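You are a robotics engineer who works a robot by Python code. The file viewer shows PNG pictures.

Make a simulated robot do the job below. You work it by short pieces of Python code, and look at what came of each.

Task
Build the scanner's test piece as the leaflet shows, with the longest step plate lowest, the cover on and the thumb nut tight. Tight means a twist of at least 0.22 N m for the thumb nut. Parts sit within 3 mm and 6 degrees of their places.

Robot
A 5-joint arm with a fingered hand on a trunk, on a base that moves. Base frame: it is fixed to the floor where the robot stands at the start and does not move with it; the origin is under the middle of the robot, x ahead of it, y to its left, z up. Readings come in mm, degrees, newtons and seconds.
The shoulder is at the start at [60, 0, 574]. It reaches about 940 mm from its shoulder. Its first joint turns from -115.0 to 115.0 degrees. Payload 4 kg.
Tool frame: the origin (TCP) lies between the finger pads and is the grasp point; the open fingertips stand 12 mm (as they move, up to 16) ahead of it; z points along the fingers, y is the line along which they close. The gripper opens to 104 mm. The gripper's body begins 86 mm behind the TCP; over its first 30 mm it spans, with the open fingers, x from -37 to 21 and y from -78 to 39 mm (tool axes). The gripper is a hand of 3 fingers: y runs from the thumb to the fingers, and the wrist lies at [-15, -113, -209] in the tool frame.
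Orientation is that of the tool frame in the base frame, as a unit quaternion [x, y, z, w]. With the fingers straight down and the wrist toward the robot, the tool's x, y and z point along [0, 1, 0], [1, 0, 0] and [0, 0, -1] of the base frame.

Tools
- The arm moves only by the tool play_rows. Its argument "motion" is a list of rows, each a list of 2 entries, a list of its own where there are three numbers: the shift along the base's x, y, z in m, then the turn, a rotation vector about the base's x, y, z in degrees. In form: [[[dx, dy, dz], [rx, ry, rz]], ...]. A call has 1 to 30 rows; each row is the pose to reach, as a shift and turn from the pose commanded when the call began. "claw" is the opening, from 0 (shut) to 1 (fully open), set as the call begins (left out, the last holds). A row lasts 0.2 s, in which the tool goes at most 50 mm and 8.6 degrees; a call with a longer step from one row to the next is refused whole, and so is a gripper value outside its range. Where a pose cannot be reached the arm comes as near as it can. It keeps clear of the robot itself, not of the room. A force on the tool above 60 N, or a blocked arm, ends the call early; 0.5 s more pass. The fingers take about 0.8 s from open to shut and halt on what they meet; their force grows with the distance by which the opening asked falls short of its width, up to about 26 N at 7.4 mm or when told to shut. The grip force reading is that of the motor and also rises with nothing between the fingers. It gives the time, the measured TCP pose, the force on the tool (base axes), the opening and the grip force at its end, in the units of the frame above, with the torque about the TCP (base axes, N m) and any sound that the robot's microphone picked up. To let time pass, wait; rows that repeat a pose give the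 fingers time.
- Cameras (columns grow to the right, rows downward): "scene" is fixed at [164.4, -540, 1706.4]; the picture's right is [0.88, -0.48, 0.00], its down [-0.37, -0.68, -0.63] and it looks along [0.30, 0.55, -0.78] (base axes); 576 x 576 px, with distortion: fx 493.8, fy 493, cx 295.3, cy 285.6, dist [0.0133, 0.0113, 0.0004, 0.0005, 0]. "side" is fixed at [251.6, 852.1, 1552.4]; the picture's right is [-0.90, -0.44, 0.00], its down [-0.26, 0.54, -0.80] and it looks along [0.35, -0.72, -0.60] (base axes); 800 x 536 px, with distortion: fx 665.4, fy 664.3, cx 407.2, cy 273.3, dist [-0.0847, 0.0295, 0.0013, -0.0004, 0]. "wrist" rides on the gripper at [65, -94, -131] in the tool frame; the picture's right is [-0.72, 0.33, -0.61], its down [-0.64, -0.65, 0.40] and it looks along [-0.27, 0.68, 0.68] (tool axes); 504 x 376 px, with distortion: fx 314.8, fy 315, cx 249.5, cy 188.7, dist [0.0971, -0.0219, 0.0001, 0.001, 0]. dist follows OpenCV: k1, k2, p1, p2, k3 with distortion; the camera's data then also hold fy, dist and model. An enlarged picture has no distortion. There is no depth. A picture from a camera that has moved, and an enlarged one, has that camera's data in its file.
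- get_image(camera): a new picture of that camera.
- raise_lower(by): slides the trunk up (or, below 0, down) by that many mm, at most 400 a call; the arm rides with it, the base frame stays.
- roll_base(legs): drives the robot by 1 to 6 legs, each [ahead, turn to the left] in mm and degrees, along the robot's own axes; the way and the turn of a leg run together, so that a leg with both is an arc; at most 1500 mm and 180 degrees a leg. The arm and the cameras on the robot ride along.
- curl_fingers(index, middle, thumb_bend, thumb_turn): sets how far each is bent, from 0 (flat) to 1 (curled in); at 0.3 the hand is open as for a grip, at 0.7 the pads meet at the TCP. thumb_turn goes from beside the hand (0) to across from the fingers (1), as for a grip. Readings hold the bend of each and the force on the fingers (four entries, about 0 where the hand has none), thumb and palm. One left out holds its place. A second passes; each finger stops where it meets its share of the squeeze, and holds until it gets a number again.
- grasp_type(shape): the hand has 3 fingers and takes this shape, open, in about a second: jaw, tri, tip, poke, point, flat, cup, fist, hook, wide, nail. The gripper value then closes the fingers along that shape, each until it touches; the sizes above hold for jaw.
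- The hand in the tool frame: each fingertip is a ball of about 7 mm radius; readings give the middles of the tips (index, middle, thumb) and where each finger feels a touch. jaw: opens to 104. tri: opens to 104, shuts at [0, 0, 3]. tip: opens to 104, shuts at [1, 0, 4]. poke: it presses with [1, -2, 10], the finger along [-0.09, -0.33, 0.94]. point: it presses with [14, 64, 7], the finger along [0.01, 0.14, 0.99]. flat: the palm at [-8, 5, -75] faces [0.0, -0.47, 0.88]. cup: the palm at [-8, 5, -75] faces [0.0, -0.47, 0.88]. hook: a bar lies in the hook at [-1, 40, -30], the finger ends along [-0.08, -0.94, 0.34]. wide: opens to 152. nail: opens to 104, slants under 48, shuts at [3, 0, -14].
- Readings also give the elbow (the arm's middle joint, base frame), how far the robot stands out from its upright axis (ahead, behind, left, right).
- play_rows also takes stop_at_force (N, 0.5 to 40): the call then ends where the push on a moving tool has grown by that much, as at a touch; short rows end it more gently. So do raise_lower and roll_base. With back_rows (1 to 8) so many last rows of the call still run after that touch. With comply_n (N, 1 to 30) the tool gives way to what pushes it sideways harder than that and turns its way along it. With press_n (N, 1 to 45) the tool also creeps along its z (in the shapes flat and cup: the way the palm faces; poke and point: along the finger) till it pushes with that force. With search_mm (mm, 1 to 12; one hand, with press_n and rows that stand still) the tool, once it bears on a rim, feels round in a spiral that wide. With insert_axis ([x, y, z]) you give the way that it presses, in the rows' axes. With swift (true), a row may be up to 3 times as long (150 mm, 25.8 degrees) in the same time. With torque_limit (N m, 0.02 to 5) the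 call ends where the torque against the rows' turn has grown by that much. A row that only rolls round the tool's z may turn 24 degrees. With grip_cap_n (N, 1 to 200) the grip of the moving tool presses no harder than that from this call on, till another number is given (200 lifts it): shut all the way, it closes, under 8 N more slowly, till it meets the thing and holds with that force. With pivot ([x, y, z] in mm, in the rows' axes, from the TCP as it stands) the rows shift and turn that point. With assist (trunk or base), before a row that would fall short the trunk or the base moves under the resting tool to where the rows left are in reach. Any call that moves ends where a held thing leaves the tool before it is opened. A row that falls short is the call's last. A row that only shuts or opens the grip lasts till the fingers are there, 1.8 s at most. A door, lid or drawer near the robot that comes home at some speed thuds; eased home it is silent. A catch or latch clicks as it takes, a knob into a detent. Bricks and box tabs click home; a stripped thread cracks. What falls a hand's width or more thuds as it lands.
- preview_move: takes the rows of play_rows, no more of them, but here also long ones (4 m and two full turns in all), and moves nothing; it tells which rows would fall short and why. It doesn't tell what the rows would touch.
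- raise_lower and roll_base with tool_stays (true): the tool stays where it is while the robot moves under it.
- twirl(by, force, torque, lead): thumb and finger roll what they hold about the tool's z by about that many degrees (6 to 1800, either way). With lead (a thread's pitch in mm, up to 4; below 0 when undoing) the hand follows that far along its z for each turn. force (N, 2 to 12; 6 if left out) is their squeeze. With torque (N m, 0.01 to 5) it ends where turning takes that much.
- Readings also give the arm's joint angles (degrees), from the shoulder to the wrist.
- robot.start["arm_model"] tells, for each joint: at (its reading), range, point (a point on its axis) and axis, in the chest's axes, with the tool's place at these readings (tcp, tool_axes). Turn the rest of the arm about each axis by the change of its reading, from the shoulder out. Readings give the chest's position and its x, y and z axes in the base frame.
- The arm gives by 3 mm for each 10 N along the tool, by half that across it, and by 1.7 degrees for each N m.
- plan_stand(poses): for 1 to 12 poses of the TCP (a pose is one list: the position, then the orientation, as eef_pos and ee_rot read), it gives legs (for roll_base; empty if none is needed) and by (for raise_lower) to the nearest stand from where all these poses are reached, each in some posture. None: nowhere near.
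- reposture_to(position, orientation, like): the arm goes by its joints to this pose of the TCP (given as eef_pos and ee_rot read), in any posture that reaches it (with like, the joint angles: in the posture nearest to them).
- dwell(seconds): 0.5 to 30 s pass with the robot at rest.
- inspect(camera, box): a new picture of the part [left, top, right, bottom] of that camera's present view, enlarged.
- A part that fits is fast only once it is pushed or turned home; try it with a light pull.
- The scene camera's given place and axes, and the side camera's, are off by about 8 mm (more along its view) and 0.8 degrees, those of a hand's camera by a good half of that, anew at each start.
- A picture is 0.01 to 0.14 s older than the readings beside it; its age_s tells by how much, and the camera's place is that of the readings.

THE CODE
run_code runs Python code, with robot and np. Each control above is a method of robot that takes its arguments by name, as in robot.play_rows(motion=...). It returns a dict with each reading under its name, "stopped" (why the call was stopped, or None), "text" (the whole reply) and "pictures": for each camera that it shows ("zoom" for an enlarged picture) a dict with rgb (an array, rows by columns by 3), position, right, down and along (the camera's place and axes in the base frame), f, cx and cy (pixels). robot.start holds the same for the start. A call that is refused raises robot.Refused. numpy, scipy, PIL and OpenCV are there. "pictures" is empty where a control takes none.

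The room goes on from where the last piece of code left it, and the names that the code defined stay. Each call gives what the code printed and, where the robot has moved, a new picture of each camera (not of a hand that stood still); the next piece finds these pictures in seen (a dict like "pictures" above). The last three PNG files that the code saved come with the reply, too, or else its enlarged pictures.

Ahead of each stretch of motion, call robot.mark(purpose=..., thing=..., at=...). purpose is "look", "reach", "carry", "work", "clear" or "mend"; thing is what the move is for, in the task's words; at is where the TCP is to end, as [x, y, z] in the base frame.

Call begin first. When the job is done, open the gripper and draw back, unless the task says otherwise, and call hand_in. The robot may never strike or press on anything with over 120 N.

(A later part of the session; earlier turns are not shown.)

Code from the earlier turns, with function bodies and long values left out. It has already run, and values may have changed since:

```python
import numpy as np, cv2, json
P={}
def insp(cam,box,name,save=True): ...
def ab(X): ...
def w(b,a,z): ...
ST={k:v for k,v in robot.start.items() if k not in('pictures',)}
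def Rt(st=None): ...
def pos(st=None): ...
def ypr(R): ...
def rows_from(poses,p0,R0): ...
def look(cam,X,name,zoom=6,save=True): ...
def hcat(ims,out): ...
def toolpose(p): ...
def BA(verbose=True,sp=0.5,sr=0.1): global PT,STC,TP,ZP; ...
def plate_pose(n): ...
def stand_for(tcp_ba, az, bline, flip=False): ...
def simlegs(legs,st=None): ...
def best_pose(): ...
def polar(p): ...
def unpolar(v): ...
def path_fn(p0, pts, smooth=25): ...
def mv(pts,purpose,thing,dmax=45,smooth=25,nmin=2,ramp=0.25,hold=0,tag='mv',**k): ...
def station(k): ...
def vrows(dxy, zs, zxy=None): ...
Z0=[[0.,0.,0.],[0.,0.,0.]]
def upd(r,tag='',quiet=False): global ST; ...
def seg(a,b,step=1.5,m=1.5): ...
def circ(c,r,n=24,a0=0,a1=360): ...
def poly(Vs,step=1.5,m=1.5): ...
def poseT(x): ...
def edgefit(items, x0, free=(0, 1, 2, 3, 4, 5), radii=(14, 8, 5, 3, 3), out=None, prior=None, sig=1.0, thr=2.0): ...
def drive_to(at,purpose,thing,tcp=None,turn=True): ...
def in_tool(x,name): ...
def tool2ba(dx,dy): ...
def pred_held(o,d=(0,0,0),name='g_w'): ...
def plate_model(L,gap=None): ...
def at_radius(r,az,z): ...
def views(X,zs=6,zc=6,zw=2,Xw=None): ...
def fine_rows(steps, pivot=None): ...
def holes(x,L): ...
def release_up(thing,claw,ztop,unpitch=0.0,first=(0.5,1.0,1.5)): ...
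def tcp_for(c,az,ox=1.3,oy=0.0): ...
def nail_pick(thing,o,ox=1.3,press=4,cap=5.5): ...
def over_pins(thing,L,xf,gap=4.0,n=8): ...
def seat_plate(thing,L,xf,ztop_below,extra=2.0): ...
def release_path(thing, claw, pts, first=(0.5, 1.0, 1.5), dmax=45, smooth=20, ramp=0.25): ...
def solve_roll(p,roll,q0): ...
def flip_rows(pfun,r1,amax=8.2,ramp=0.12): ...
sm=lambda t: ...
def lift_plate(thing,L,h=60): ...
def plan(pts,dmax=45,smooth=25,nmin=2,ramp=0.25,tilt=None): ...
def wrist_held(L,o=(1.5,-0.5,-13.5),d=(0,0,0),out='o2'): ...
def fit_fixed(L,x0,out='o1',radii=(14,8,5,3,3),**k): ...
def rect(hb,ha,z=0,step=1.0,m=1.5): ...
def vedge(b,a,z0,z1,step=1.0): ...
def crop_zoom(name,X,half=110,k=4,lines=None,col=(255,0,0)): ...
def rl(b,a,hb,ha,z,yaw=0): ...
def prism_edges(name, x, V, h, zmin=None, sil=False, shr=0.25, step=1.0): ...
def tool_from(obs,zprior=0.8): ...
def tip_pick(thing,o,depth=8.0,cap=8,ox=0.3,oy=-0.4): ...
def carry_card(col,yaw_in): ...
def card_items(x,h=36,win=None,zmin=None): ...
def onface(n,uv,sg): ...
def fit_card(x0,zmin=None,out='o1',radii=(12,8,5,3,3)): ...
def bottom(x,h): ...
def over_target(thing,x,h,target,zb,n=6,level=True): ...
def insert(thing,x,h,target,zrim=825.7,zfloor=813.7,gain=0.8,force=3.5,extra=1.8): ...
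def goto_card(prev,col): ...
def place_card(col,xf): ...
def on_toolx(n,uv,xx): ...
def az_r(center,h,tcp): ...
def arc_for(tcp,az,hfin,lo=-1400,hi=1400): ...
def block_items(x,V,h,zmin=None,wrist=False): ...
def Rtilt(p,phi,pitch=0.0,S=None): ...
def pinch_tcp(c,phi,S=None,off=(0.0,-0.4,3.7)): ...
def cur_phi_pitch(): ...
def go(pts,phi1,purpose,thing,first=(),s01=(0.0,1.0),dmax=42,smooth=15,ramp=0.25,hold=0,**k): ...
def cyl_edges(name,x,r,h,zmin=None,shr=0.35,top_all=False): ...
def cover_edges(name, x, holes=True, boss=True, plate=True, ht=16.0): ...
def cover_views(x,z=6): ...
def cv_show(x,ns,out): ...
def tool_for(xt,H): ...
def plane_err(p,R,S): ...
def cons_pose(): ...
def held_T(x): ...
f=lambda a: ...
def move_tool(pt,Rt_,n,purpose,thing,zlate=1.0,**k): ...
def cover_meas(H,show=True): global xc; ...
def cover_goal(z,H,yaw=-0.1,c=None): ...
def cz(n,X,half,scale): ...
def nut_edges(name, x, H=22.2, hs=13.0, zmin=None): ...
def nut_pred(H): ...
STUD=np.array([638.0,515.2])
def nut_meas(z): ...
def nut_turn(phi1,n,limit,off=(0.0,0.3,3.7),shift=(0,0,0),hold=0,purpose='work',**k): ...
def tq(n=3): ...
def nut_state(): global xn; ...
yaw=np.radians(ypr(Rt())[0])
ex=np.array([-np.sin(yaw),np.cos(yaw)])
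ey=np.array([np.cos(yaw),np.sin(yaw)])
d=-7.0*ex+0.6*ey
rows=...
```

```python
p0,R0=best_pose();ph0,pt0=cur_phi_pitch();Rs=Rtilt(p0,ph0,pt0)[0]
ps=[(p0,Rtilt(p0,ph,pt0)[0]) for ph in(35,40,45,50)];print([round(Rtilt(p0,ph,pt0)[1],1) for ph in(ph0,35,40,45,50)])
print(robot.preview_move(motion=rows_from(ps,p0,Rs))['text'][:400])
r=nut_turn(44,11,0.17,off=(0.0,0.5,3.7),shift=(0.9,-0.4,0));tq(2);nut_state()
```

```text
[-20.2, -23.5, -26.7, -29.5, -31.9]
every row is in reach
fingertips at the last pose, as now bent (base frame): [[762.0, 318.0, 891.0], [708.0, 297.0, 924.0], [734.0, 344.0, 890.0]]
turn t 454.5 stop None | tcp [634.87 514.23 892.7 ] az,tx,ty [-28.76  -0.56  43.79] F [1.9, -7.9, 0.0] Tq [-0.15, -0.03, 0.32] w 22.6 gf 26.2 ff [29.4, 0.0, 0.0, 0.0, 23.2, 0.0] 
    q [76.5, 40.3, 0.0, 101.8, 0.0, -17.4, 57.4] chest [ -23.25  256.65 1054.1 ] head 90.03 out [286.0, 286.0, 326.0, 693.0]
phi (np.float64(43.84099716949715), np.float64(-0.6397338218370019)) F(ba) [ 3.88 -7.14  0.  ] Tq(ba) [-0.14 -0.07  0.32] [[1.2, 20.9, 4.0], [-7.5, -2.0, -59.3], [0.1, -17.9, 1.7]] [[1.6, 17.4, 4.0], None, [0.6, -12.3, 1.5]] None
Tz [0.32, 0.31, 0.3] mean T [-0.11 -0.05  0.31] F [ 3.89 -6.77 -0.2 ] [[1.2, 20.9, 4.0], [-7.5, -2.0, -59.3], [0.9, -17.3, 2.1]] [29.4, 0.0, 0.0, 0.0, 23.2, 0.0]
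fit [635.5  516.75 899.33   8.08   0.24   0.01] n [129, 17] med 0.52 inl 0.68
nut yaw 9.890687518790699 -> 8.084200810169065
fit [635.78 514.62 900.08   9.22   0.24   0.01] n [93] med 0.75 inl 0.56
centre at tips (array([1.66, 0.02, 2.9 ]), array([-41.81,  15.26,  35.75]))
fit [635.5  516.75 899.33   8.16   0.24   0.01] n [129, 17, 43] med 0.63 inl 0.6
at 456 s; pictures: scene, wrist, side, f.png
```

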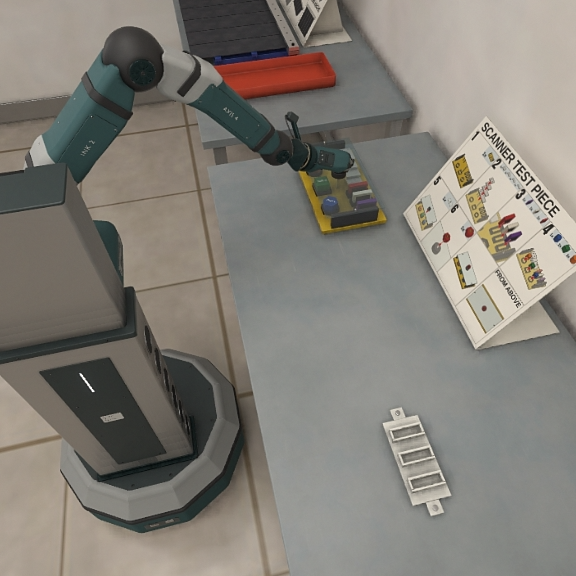

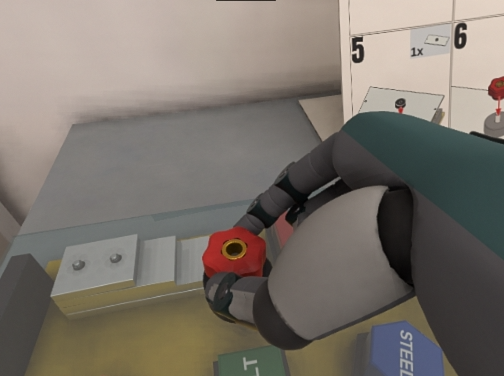

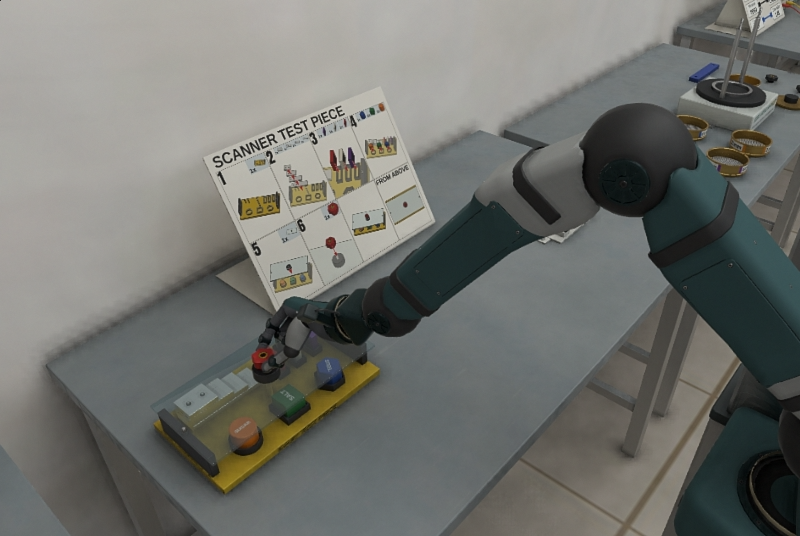

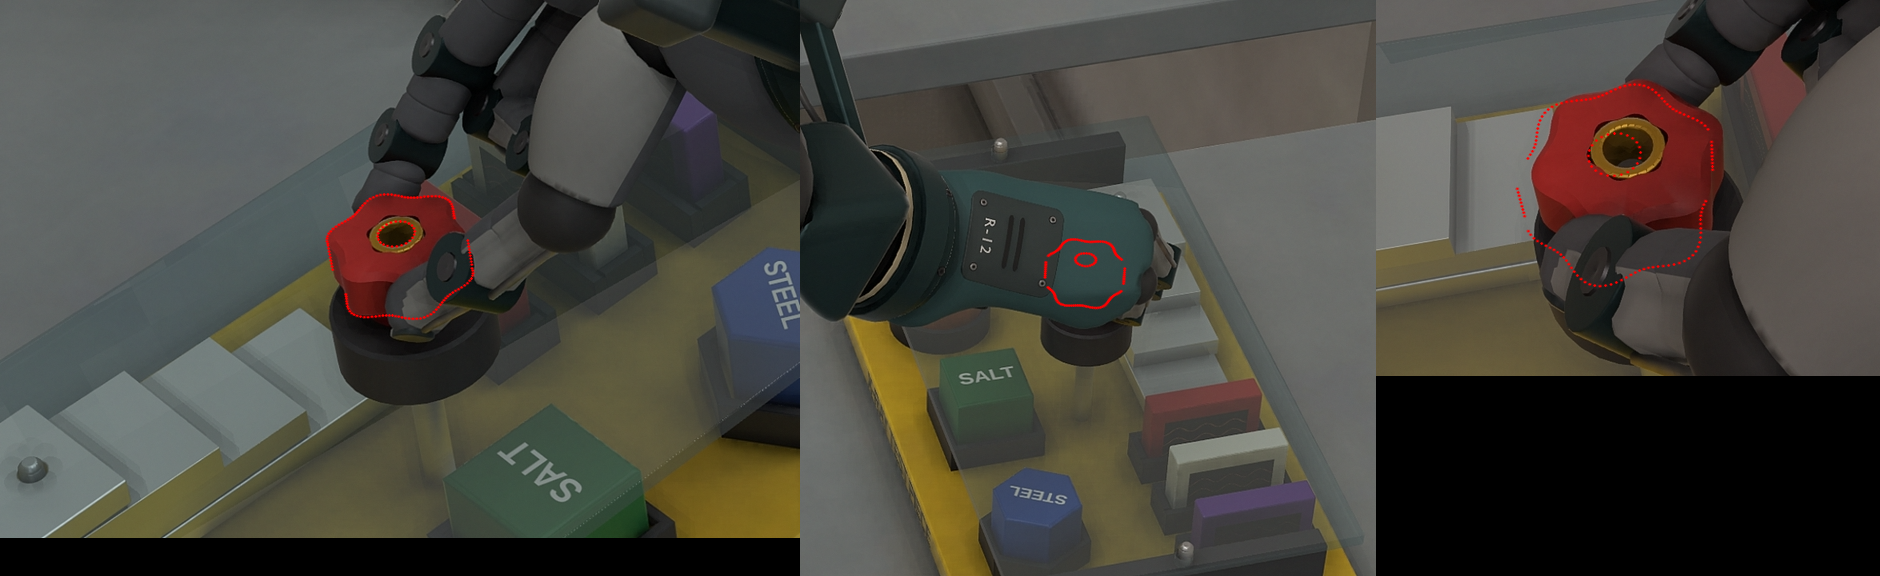

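```python
xq=edgefit([('g_s',nut_edges('g_s',np.r_[638.07,515.25,896.95,9,0.2,0.5]))],np.r_[638.07,515.25,896.95,9,0.2,0.5],free=(3,),radii=(4,3))
p=ab(best_pose()[0])
go([(p[0],p[1],925),(590,485,970),(470,435,990)],0.0,'clear','thumb nut',first=(0.2,0.6,1.5),s01=(0.2,1.0),dmax=40,smooth=16,claw=1.0)
xn=np.r_[638.07,515.25,896.95,9,0.2,0.5];views(w(*STUD,885),zw=2)
xn=edgefit([(n,nut_edges(n,xn)) for n in('g_s','g_c')],xn,radii=(6,4,3),prior=[1,1,1,20,1,1]);print(bottom(xn,22.7))
xc=np.r_[637.4,515,874.6,0,0,0];ns=cover_views(xc);xc=edgefit([(n,cover_edges(n,xc,boss=False)) for n in ns],xc,radii=(8,5,3,3),thr=1.0,prior=[5,5,5,5,5,5])
look('side',w(638,515,840),'as_s',3.0,False);look('scene',w(638,515,840),'as_c',5,False);hcat([P['as_s']['rgb'],P['as_c']['rgb']],'v')
A,oa=cz('g_s',w(638,515,880),120,3);B,ob=cz('g_c',w(638,515,880),72,5);hcat([A,B],'s')
```

```text
fit [638.07 515.25 896.95   7.77   0.2    0.5 ] n [123] med 0.46 inl 0.72
go t 466.4 stop None | tcp [469.65 434.66 988.7 ] az,tx,ty [11.3  -0.08  0.08] F [-0.2, 0.2, 0.5] Tq [0.0, 0.02, -0.01] w 92.3 gf 0.0 ff [0.0, 0.1, 0.0, 0.1, 0.0, 0.1] 
    q [78.4, 8.9, 0.0, 118.5, 0.0, 15.6, 0.4] chest [ -24.17  256.2  1054.  ] head 90.04 out [286.0, 286.0, 326.0, 561.0]
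fit [638.06 515.25 897.06   6.93   0.18   0.52] n [147, 148] med 0.23 inl 0.9
[637.85 515.3  874.36]
fit [637.26 514.74 874.94  -0.02   0.04   0.15] n [183, 265, 162, 271, 119, 425] med 0.23 inl 0.93
at 468 s; pictures: scene, wrist, side, v.png, s.png
```

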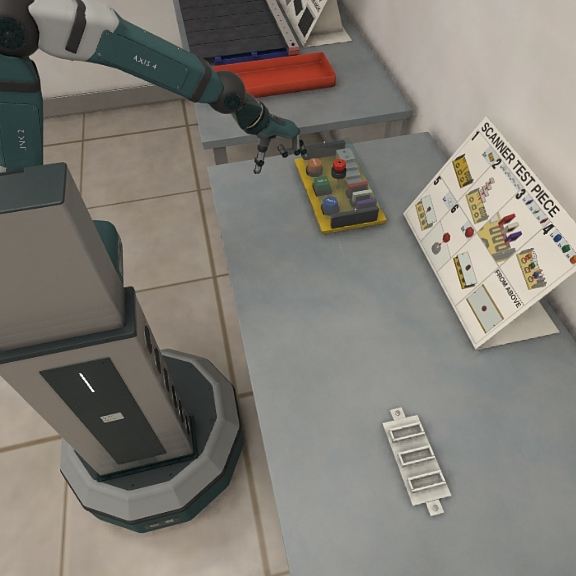

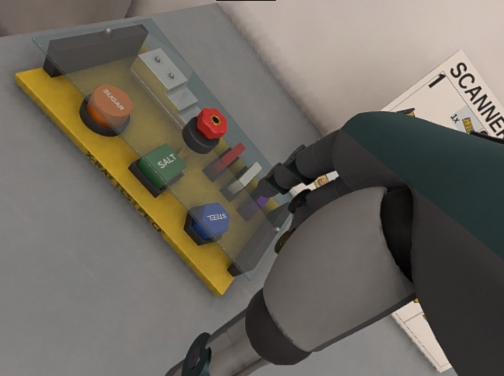

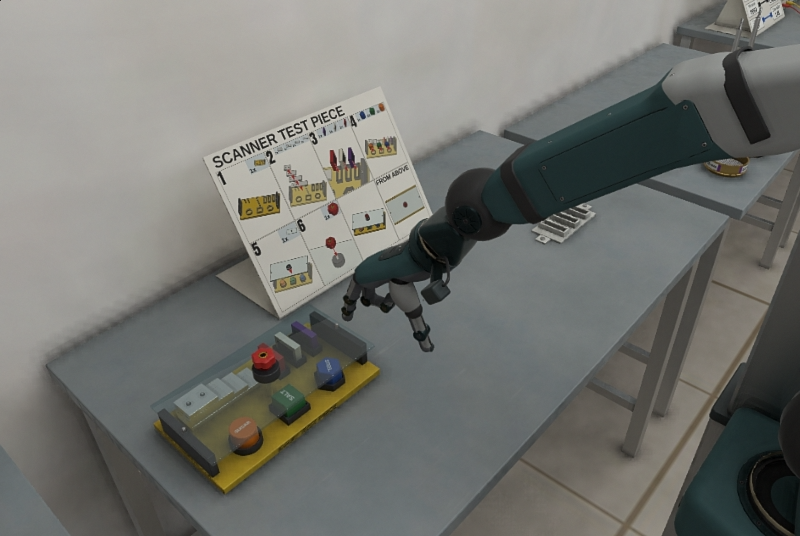

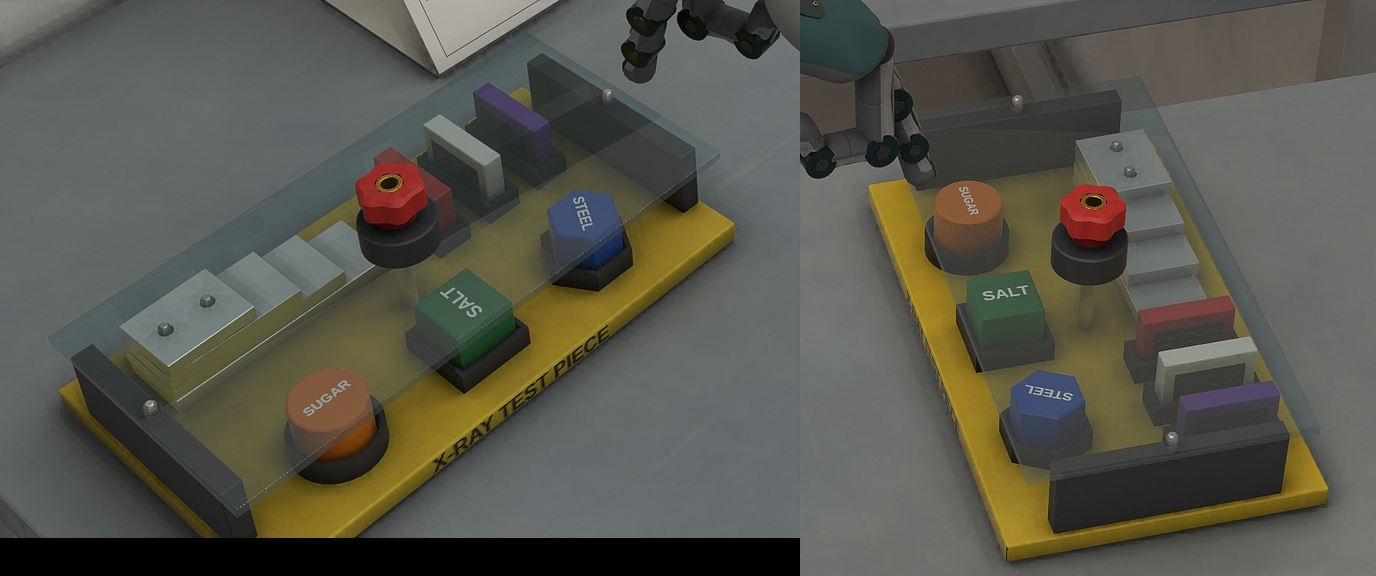

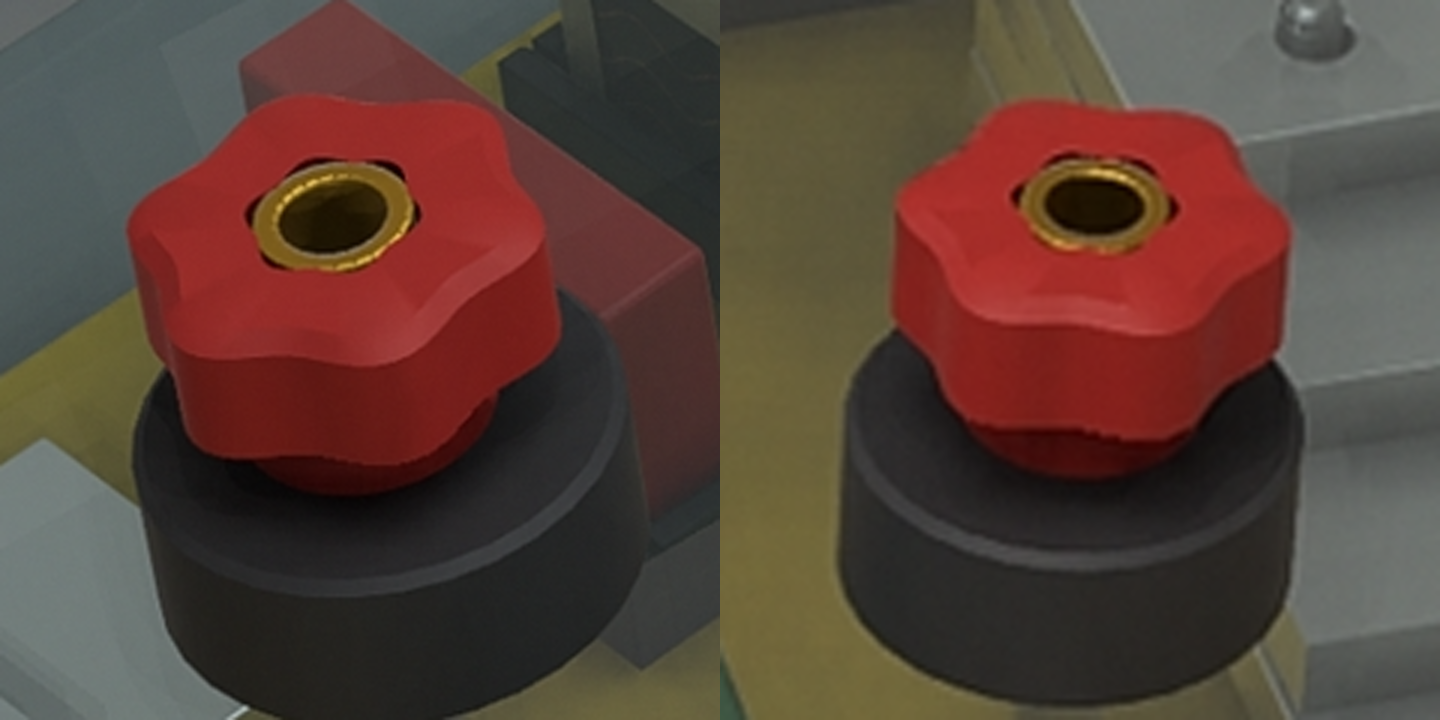

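```python
insp('side',[200,80,440,320],'lf',True);insp('side',[300,110,400,210],'lf2',True)
```

```text
at 471 s; pictures: lf.png, lf2.png
```

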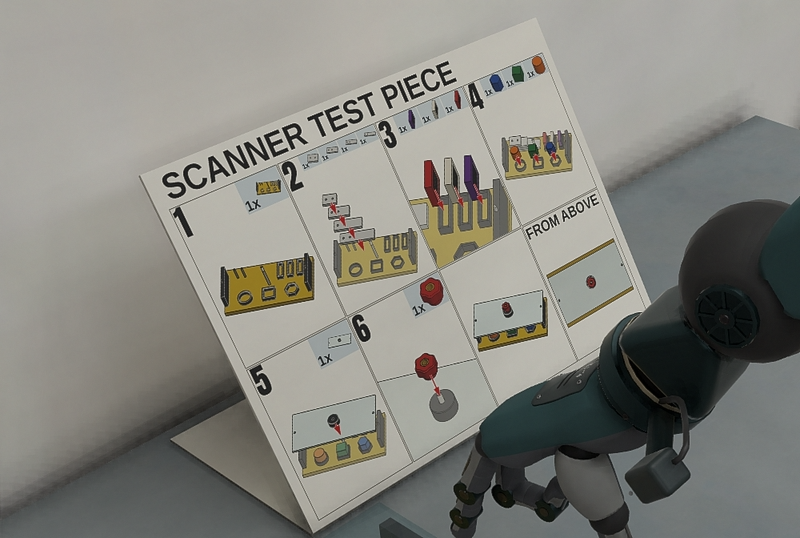

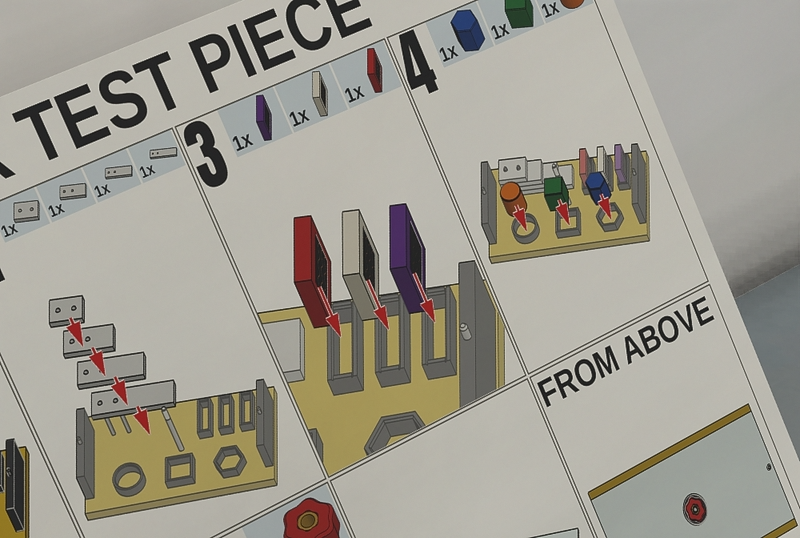

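Request:
hand_in()

```text
Handed in.
```

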